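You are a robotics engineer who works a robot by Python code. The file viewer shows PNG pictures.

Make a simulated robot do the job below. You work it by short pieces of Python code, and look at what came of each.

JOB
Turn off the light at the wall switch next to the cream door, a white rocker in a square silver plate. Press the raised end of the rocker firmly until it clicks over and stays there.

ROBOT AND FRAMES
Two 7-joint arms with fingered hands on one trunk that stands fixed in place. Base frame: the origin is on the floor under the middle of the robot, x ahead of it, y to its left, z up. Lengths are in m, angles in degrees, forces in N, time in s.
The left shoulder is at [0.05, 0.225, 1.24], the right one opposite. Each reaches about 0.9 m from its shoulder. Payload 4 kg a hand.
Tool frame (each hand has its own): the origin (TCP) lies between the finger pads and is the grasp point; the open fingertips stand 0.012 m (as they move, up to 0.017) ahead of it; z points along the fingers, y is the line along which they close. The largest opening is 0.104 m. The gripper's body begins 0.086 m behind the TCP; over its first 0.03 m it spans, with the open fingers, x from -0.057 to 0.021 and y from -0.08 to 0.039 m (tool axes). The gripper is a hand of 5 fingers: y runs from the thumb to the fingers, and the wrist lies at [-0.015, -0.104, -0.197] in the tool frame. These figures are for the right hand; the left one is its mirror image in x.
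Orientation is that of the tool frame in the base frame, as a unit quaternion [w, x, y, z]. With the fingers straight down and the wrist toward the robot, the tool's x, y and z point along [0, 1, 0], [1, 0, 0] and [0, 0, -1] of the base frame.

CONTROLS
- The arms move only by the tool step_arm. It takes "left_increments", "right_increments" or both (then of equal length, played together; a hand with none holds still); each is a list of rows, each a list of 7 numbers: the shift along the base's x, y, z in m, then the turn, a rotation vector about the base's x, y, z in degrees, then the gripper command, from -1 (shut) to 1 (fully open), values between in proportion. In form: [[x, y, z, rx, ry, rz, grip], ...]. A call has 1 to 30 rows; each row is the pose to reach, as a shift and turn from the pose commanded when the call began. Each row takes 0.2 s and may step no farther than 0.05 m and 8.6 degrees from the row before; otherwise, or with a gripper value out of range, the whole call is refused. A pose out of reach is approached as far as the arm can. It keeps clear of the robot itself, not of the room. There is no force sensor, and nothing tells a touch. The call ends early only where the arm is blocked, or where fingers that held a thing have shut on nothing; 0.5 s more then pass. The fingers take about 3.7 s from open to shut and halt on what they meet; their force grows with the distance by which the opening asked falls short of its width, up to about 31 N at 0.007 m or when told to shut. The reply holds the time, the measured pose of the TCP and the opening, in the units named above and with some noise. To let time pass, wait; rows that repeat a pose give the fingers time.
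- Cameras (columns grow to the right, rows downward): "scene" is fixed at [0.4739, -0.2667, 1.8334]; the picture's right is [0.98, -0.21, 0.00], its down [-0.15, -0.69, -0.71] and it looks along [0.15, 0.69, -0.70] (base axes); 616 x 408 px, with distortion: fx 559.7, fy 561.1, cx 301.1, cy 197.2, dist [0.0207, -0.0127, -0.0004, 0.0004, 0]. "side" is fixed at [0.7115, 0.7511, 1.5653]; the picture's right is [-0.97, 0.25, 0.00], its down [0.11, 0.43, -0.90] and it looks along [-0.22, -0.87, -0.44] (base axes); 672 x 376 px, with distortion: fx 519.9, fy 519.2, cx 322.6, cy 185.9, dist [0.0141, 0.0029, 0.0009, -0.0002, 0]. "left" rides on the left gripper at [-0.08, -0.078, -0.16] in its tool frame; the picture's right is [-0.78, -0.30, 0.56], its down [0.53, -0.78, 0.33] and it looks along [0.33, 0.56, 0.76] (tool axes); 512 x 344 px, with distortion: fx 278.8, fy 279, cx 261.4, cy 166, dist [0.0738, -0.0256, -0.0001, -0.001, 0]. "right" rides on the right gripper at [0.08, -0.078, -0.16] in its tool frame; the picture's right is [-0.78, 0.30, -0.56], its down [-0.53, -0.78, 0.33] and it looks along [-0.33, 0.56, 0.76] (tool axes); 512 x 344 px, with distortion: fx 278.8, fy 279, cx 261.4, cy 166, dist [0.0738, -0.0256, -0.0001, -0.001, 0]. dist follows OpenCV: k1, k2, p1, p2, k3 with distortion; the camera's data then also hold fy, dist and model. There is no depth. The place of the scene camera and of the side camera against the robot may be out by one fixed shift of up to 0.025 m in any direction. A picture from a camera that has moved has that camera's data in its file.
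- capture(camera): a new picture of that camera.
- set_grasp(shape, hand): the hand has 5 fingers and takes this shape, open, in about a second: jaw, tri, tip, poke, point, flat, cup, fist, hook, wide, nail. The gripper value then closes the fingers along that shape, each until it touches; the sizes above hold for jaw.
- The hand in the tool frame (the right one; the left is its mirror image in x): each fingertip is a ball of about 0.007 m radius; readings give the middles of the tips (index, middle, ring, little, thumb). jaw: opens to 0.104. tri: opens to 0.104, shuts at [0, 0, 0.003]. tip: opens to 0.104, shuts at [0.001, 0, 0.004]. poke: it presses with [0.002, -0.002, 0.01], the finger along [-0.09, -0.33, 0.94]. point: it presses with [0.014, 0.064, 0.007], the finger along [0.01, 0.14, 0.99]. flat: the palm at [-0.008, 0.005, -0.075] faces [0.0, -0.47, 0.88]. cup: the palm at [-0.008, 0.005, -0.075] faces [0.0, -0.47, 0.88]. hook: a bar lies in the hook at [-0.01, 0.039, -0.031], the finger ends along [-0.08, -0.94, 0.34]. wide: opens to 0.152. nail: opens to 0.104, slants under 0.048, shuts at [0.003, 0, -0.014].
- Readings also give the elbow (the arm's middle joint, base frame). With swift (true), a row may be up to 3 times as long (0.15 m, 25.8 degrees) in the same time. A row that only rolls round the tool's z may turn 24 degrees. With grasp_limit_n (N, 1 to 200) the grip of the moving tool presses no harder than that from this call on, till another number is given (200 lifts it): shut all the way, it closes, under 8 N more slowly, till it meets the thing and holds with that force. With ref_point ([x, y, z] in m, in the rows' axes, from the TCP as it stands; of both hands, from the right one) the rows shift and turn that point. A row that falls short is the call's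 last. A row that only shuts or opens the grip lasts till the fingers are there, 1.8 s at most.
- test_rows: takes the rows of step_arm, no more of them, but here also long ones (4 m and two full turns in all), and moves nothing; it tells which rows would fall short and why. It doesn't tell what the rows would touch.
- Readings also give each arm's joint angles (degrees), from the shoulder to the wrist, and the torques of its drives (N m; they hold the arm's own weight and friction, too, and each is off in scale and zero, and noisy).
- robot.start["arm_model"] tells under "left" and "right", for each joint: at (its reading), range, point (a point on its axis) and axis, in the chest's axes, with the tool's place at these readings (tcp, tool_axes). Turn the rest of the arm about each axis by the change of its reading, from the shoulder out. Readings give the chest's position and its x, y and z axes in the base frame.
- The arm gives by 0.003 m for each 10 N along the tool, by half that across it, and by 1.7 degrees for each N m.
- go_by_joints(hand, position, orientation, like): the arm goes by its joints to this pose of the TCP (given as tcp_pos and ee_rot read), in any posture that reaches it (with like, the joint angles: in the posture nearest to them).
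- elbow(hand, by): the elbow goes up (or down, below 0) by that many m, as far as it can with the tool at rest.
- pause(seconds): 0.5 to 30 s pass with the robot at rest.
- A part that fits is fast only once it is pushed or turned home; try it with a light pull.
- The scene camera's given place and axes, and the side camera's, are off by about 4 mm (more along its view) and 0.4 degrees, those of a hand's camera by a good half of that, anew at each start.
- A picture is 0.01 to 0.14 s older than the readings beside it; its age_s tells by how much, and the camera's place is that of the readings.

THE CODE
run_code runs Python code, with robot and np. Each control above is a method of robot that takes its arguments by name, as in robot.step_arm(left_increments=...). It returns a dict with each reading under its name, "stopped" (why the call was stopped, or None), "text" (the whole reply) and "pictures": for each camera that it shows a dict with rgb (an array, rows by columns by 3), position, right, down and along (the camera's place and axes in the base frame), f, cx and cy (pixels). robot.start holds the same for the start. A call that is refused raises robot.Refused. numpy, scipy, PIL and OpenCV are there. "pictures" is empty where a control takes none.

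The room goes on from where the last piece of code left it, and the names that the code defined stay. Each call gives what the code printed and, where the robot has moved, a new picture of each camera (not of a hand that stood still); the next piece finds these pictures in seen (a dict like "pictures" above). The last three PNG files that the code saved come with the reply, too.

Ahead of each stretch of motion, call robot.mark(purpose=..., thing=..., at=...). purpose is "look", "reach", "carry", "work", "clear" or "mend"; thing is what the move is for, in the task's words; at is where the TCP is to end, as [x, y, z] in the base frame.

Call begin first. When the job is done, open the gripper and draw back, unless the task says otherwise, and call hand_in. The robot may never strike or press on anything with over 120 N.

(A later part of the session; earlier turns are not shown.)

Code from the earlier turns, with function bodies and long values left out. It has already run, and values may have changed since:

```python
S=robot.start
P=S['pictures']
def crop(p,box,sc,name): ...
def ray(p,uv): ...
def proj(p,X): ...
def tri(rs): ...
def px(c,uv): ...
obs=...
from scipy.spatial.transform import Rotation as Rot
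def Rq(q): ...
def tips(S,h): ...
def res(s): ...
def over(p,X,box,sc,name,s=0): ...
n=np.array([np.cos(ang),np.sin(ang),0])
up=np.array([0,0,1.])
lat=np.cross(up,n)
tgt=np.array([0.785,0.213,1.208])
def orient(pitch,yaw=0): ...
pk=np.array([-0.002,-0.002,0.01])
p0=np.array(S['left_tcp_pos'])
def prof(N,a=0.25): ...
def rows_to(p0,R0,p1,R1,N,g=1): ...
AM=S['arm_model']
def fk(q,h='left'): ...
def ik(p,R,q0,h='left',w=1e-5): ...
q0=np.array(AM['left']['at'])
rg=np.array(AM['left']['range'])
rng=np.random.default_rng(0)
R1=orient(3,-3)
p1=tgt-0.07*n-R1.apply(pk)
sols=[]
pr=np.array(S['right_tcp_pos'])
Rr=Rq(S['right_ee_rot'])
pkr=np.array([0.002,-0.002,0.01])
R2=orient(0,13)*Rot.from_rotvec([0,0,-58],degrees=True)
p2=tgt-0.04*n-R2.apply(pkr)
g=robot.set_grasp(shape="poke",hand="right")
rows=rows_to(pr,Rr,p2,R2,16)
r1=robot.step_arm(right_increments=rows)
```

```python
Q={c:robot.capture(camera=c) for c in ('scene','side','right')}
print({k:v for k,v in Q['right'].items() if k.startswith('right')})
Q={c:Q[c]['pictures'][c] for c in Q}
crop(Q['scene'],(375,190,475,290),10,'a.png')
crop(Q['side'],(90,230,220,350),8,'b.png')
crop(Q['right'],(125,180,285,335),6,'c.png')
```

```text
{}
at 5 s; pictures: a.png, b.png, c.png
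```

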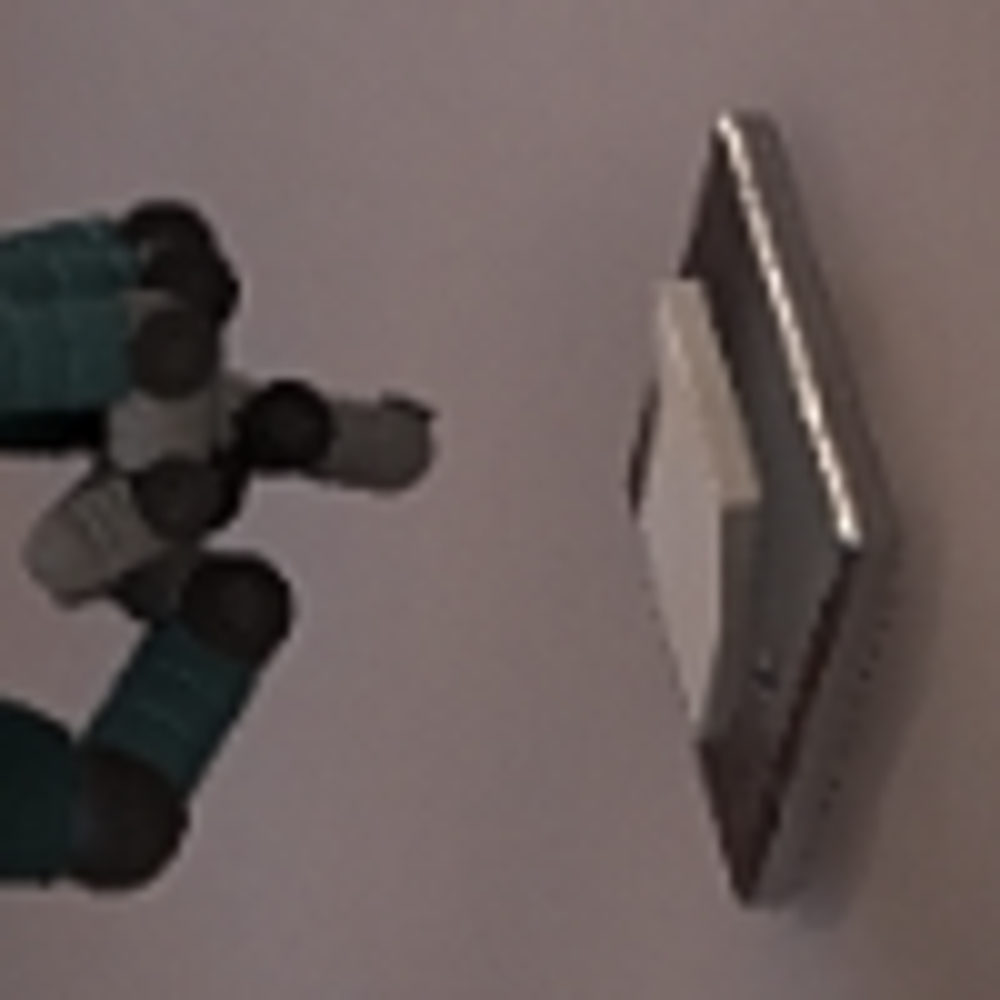

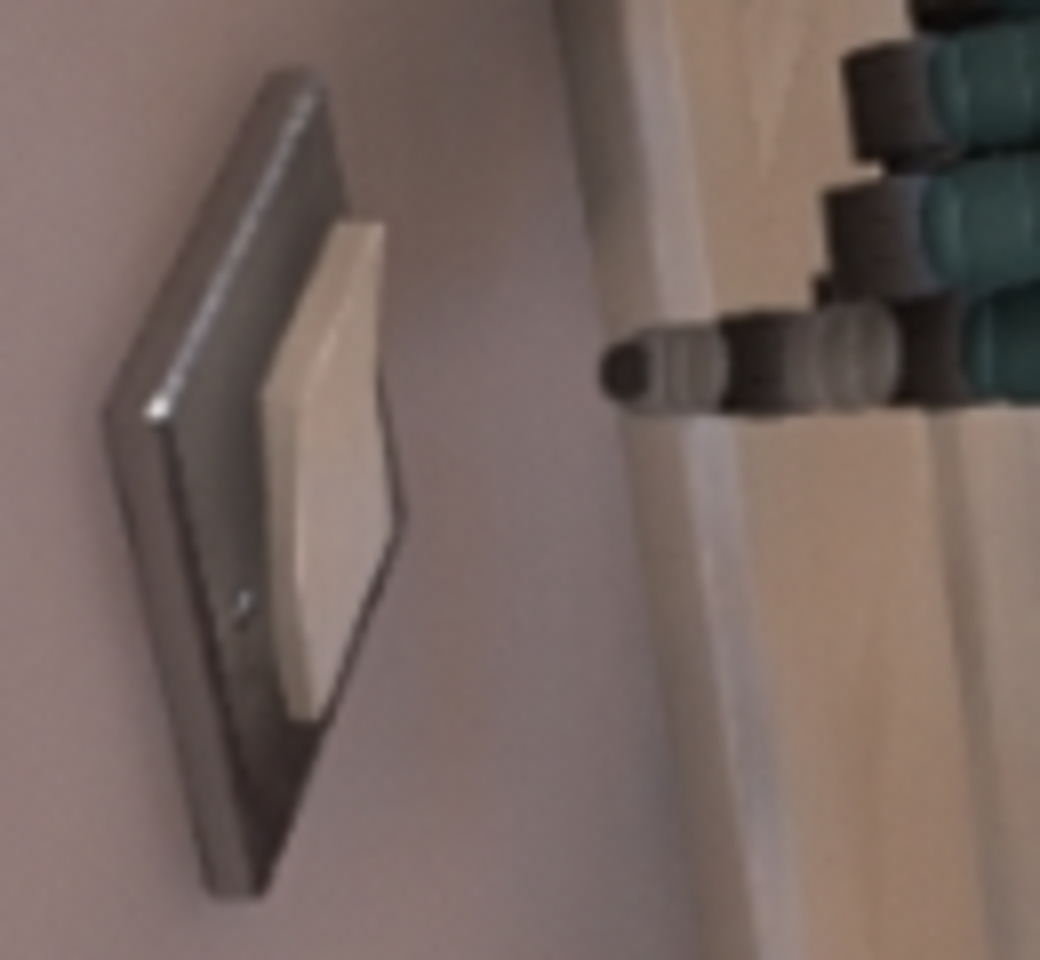

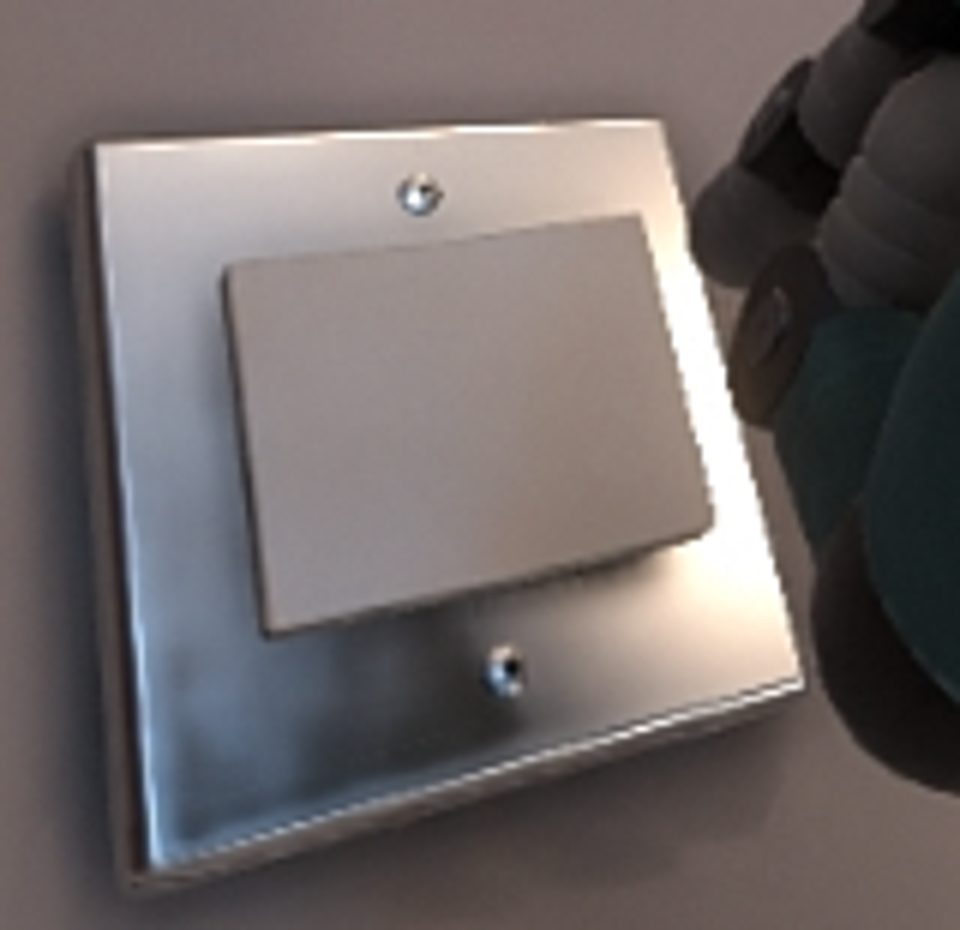

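```python
tipc,e=tri([ray(Q['scene'],np.array([375,190])+np.array([388,446])/10-.5),ray(Q['side'],np.array([90,230])+np.array([648,372])/8-.5)])
print('tip centre (fixed cams)',tipc,e,'reading',tips(r1,'right')[0],'shift',tips(r1,'right')[0]-tipc)
C={k:tri([ray(P[c],px(c,uv)) for c,uv in o.items() if c in('scene','side')])[0] for k,o in obs.items()}
B=np.stack([n,lat,up])
for k in C: print(k,(B@(C[k]-tipc)).round(4))
h={'P_b+':(92,143),'P_t+':(664,120),'P_t-':(806,687),'P_b-':(152,872),'R_b+':(230,266),'R_t+':(641,213),'R_t-':(714,526),'R_b-':(270,630)}
t1=tips(r1,'right')[0]
for k,uv in h.items():
    o,d=ray(Q['right'],np.array([125,180])+np.array(uv)/6-.5)
    X=C[k]-tipc+t1
    Y=o+d*((X-o)@n)/(d@n)
    print(k,'hand ray on that plane',(B@(Y-t1)).round(4), end=' ')
    rs=[(o,d)]+[ray(P[c],px(c,obs[k][c])) for c in('left','right') if c in obs[k]]
    print((B@(tri(rs)[0]-t1)).round(4) if len(rs)>1 else '')
print(Q['right']['position'],r1['pictures']['right']['position'], p2+R2.apply([0.08,-0.078,-0.16]))
```

```text
tip centre (fixed cams) [0.75481371 0.23728095 1.20908237] [0.0025, 0.0025] reading [0.74054685 0.2209669  1.20826707] shift [-0.01426686 -0.01631405 -0.0008153 ]
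P_t+ [0.0527 0.0399 0.0263]
P_t- [ 0.0531 -0.0425  0.0258]
P_b- [ 0.0528 -0.0435 -0.0568]
P_b+ [ 0.0532  0.0378 -0.0579]
R_t+ [0.0414 0.0195 0.0124]
R_t- [ 0.0414 -0.0232  0.012 ]
R_b- [ 0.0481 -0.0232 -0.0431]
R_b+ [ 0.0484  0.0202 -0.0424]
P_b+ hand ray on that plane [ 0.0532  0.0396 -0.0577] [ 0.0543  0.041  -0.0575]
P_t+ hand ray on that plane [0.0527 0.0394 0.0254] 
P_t- hand ray on that plane [ 0.0531 -0.0439  0.0247] [ 0.053  -0.044   0.0246]
P_b- hand ray on that plane [ 0.0528 -0.0435 -0.0577] [ 0.0537 -0.0437 -0.0576]
R_b+ hand ray on that plane [ 0.0484  0.0197 -0.0443] [ 0.0489  0.0206 -0.0442]
R_t+ hand ray on that plane [0.0414 0.0196 0.0105] 
R_t- hand ray on that plane [ 0.0414 -0.0239  0.0099] [ 0.0425 -0.0232  0.0108]
R_b- hand ray on that plane [ 0.0481 -0.0237 -0.0448] [ 0.0486 -0.0234 -0.0445]
Traceback (most recent call last):
  File "code10", line 16, in <module>
    print(Q['right']['position'],r1['pictures']['right']['position'], p2+R2.apply([0.08,-0.078,-0.16]))
                                 ~~~~~~~~~~~~~~^^^^^^^^^
KeyError: 'right'
at 5 s; pictures: none, as the robot has not moved
```

```python
print(Q['right']['position'],seen['right']['position'], p2+R2.apply([0.08,-0.078,-0.16]), np.array(r1['right_tcp_pos'])+Rq(r1['right_ee_rot']).apply([0.08,-0.078,-0.16]))
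side_off=-0.0015*lat+0.002*up
ds=[0.007,0.018,0.027,0.033,0.037,0.040,0.0425,0.044]
press=[[*map(float,n*d+side_off*min(1,d/0.027)),0,0,0,1] for d in ds]
print(robot.test_rows(right_increments=press)['text'])
```

```text
[0.5767 0.1884 1.1005] [0.5767 0.1884 1.1005] [0.57700719 0.18832552 1.10157838] [0.57855684 0.18837236 1.10054051]
every row is in reach
right fingertips at the last pose, as now bent (base frame): [[0.783, 0.212, 1.21], [0.733, 0.2, 1.217], [0.726, 0.189, 1.229], [0.72, 0.181, 1.238], [0.739, 0.209, 1.205]]
at 5 s; pictures: scene, side
```

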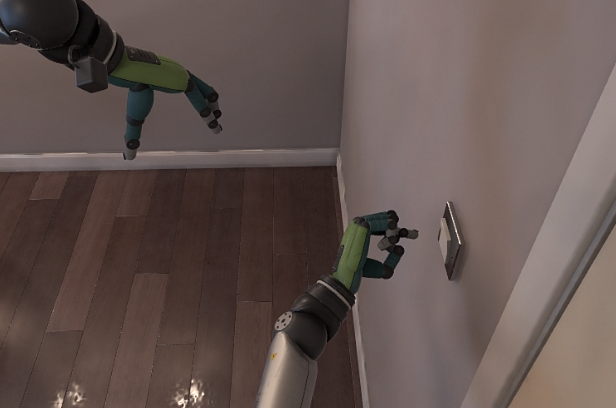

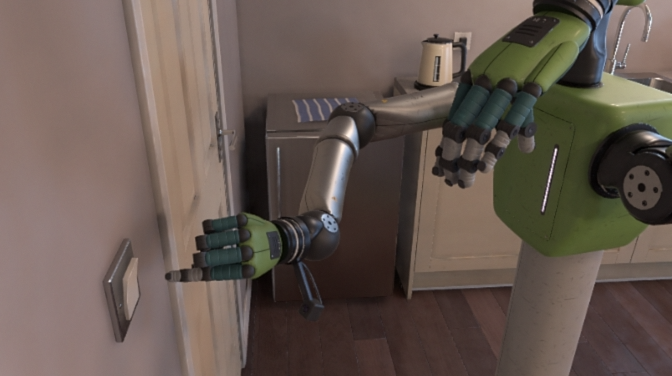

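```python
ds=[0.007,0.018,0.027,0.033,0.037,0.0405,0.0435,0.0455]
press=[[*map(float,n*d+side_off*min(1,d/0.027)),0,0,0,1] for d in ds]
p3=p2+np.array(press[-1][:3])
robot.mark(purpose="work",thing="raised top end of the white rocker",at=[float(v) for v in p3])
r2=robot.step_arm(right_increments=press)
print(p3,r2['stopped'],{k:v for k,v in r2.items() if k.startswith('right')})
Q2={c:robot.capture(camera=c)['pictures'][c] for c in ('scene','side','right')}
print({c:(Q[c]['rgb'].mean().round(1),Q2[c]['rgb'].mean().round(1)) for c in Q})
crop(Q2['scene'],(375,190,475,290),10,'a.png')
crop(Q2['side'],(90,230,220,350),8,'b.png')
```

```text
[0.78013233 0.21068824 1.21275593] None {'right_tcp_pos': [0.7764, 0.2122, 1.2125], 'right_ee_rot': [0.672, 0.179, 0.685, 0.215], 'right_width': 0.0, 'right_shape': 'poke', 'right_fingertips': [[0.0032, -0.0011, 0.003], [-0.0088, -0.0044, -0.047], [-0.0247, -0.0071, -0.0553], [-0.0371, -0.0086, -0.0605], [0.0061, -0.0033, -0.0412]], 'right_joint angles': [84.6, -7.4, -94.3, 49.9, -51.0, -33.0, 73.6], 'right_joint torques': [19.45, 4.37, 5.11, -2.36, 0.04, -0.77, -0.04], 'right_elbow': [0.3905, -0.1617, 1.205], "right joints allow a turn about the tool's z of": [40.0, -50.0]}
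{'scene': (np.float64(86.8), np.float64(61.8)), 'side': (np.float64(90.5), np.float64(63.7)), 'right': (np.float64(104.7), np.float64(72.1))}
at 7 s; pictures: scene, right, side, a.png, b.png
```

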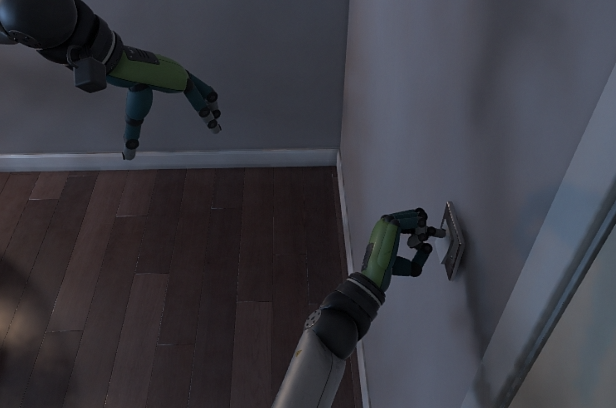

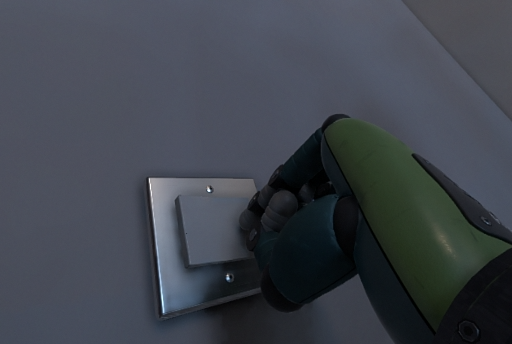

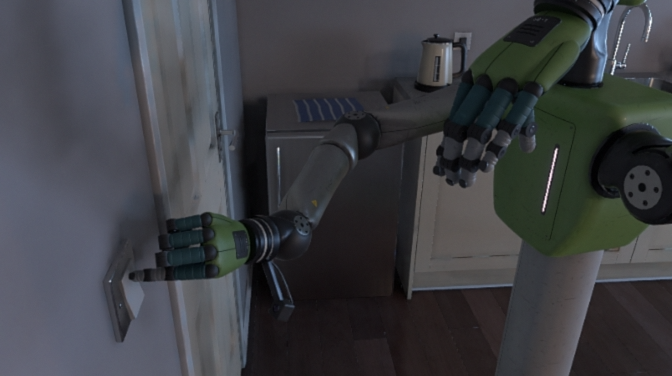

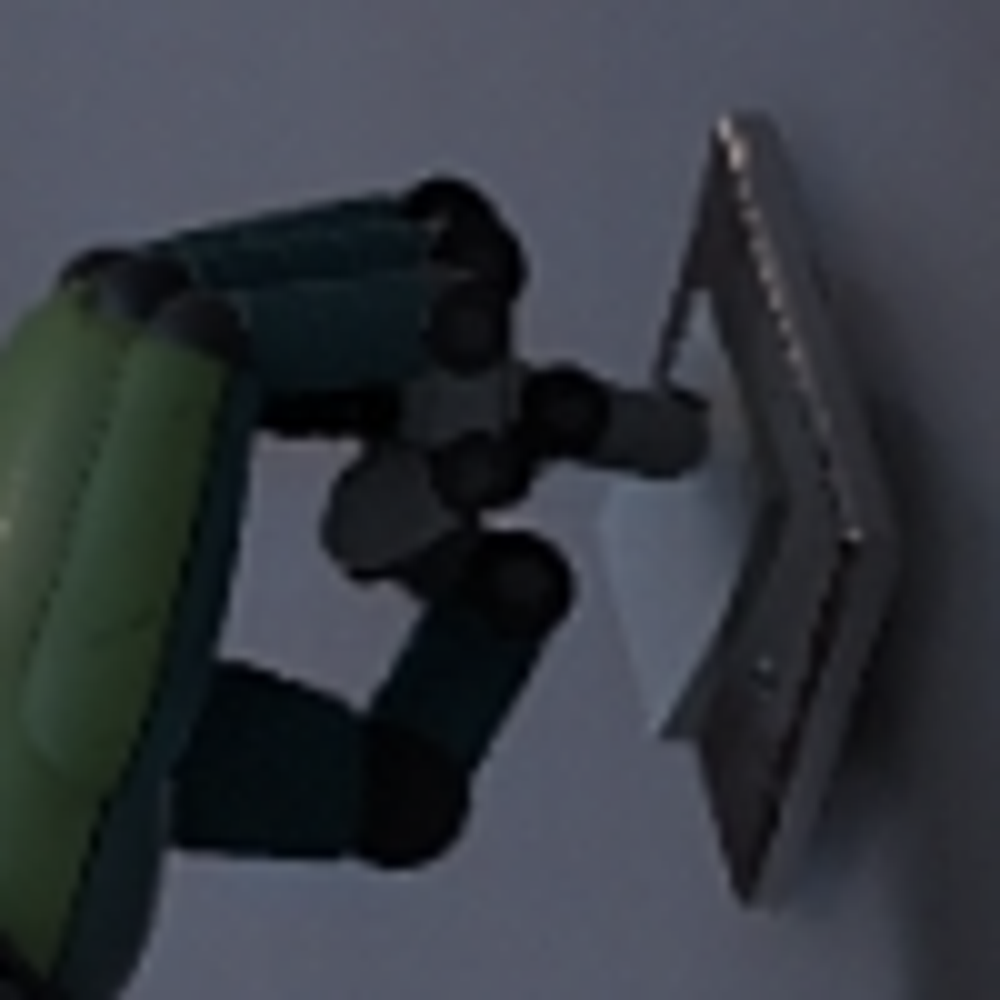

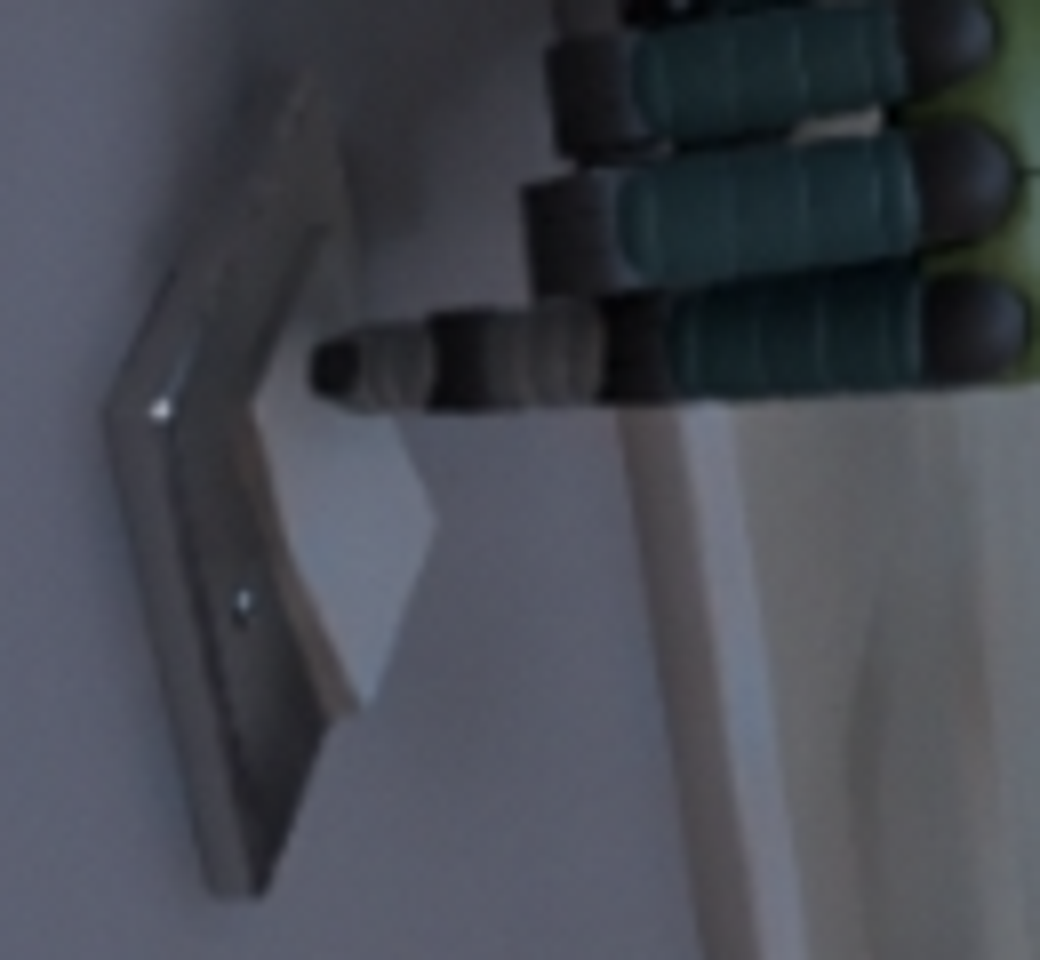

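```python
ss=prof(7,0.35)
back=[[*map(float,-n*0.14*s-lat*0.04*s*s),0,0,0,1] for s in ss]
t=robot.test_rows(right_increments=back)['text']; print(t)
assert t.startswith('every row')
p4=p3+np.array(back[-1][:3])
robot.mark(purpose="clear",thing="wall switch",at=[float(v) for v in p4])
r3=robot.step_arm(right_increments=back)
print(r3['stopped'],r3['right_tcp_pos'])
if r3['stopped'] is None:
    r4=robot.set_grasp(shape="jaw",hand="right"); print(r4['stopped'],r4['right_width'])
Q3={c:robot.capture(camera=c)['pictures'][c] for c in ('scene','side')}
print({c:Q3[c]['rgb'].mean().round(1) for c in Q3})
crop(Q3['scene'],(415,190,495,290),8,'a.png')
crop(Q3['side'],(80,230,170,350),8,'b.png')
```

```text
every row is in reach
right fingertips at the last pose, as now bent (base frame): [[0.639, 0.197, 1.209], [0.59, 0.185, 1.217], [0.582, 0.174, 1.229], [0.577, 0.165, 1.238], [0.595, 0.194, 1.205]]
None [0.6364, 0.1977, 1.2109]
None 0.0988
{'scene': np.float64(61.2), 'side': np.float64(63.6)}
at 10 s; pictures: scene, right, side, a.png, b.png
```

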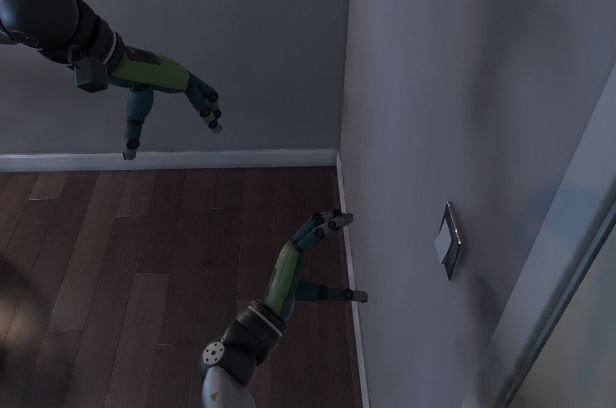

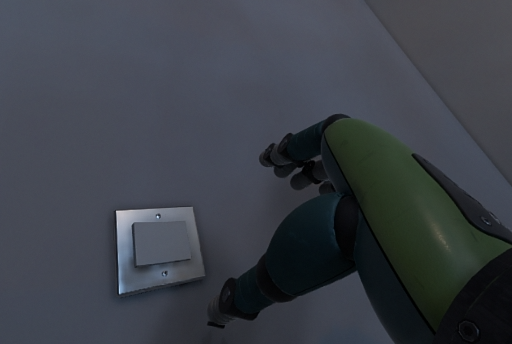

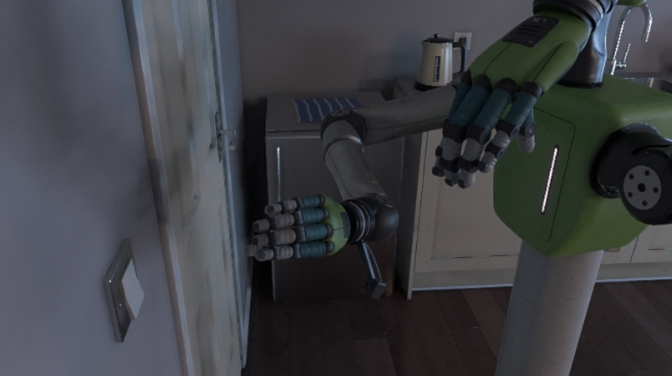

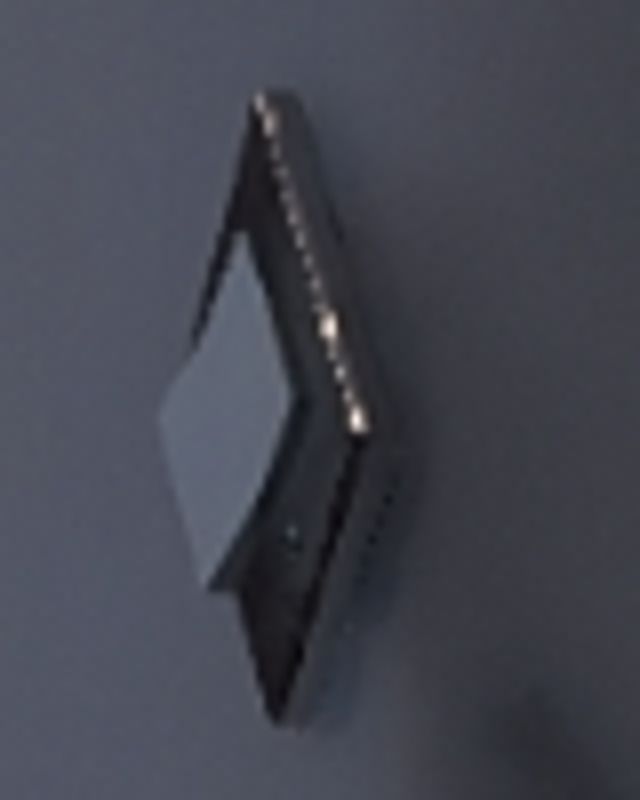

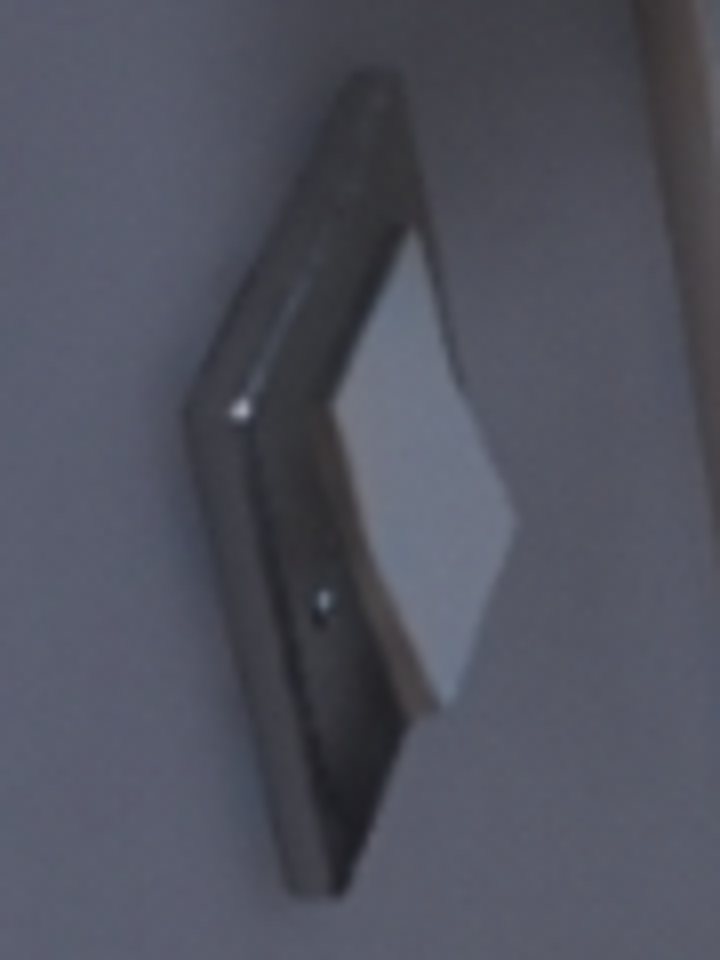

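Request:
hand_in()

```text
Handed in.
```

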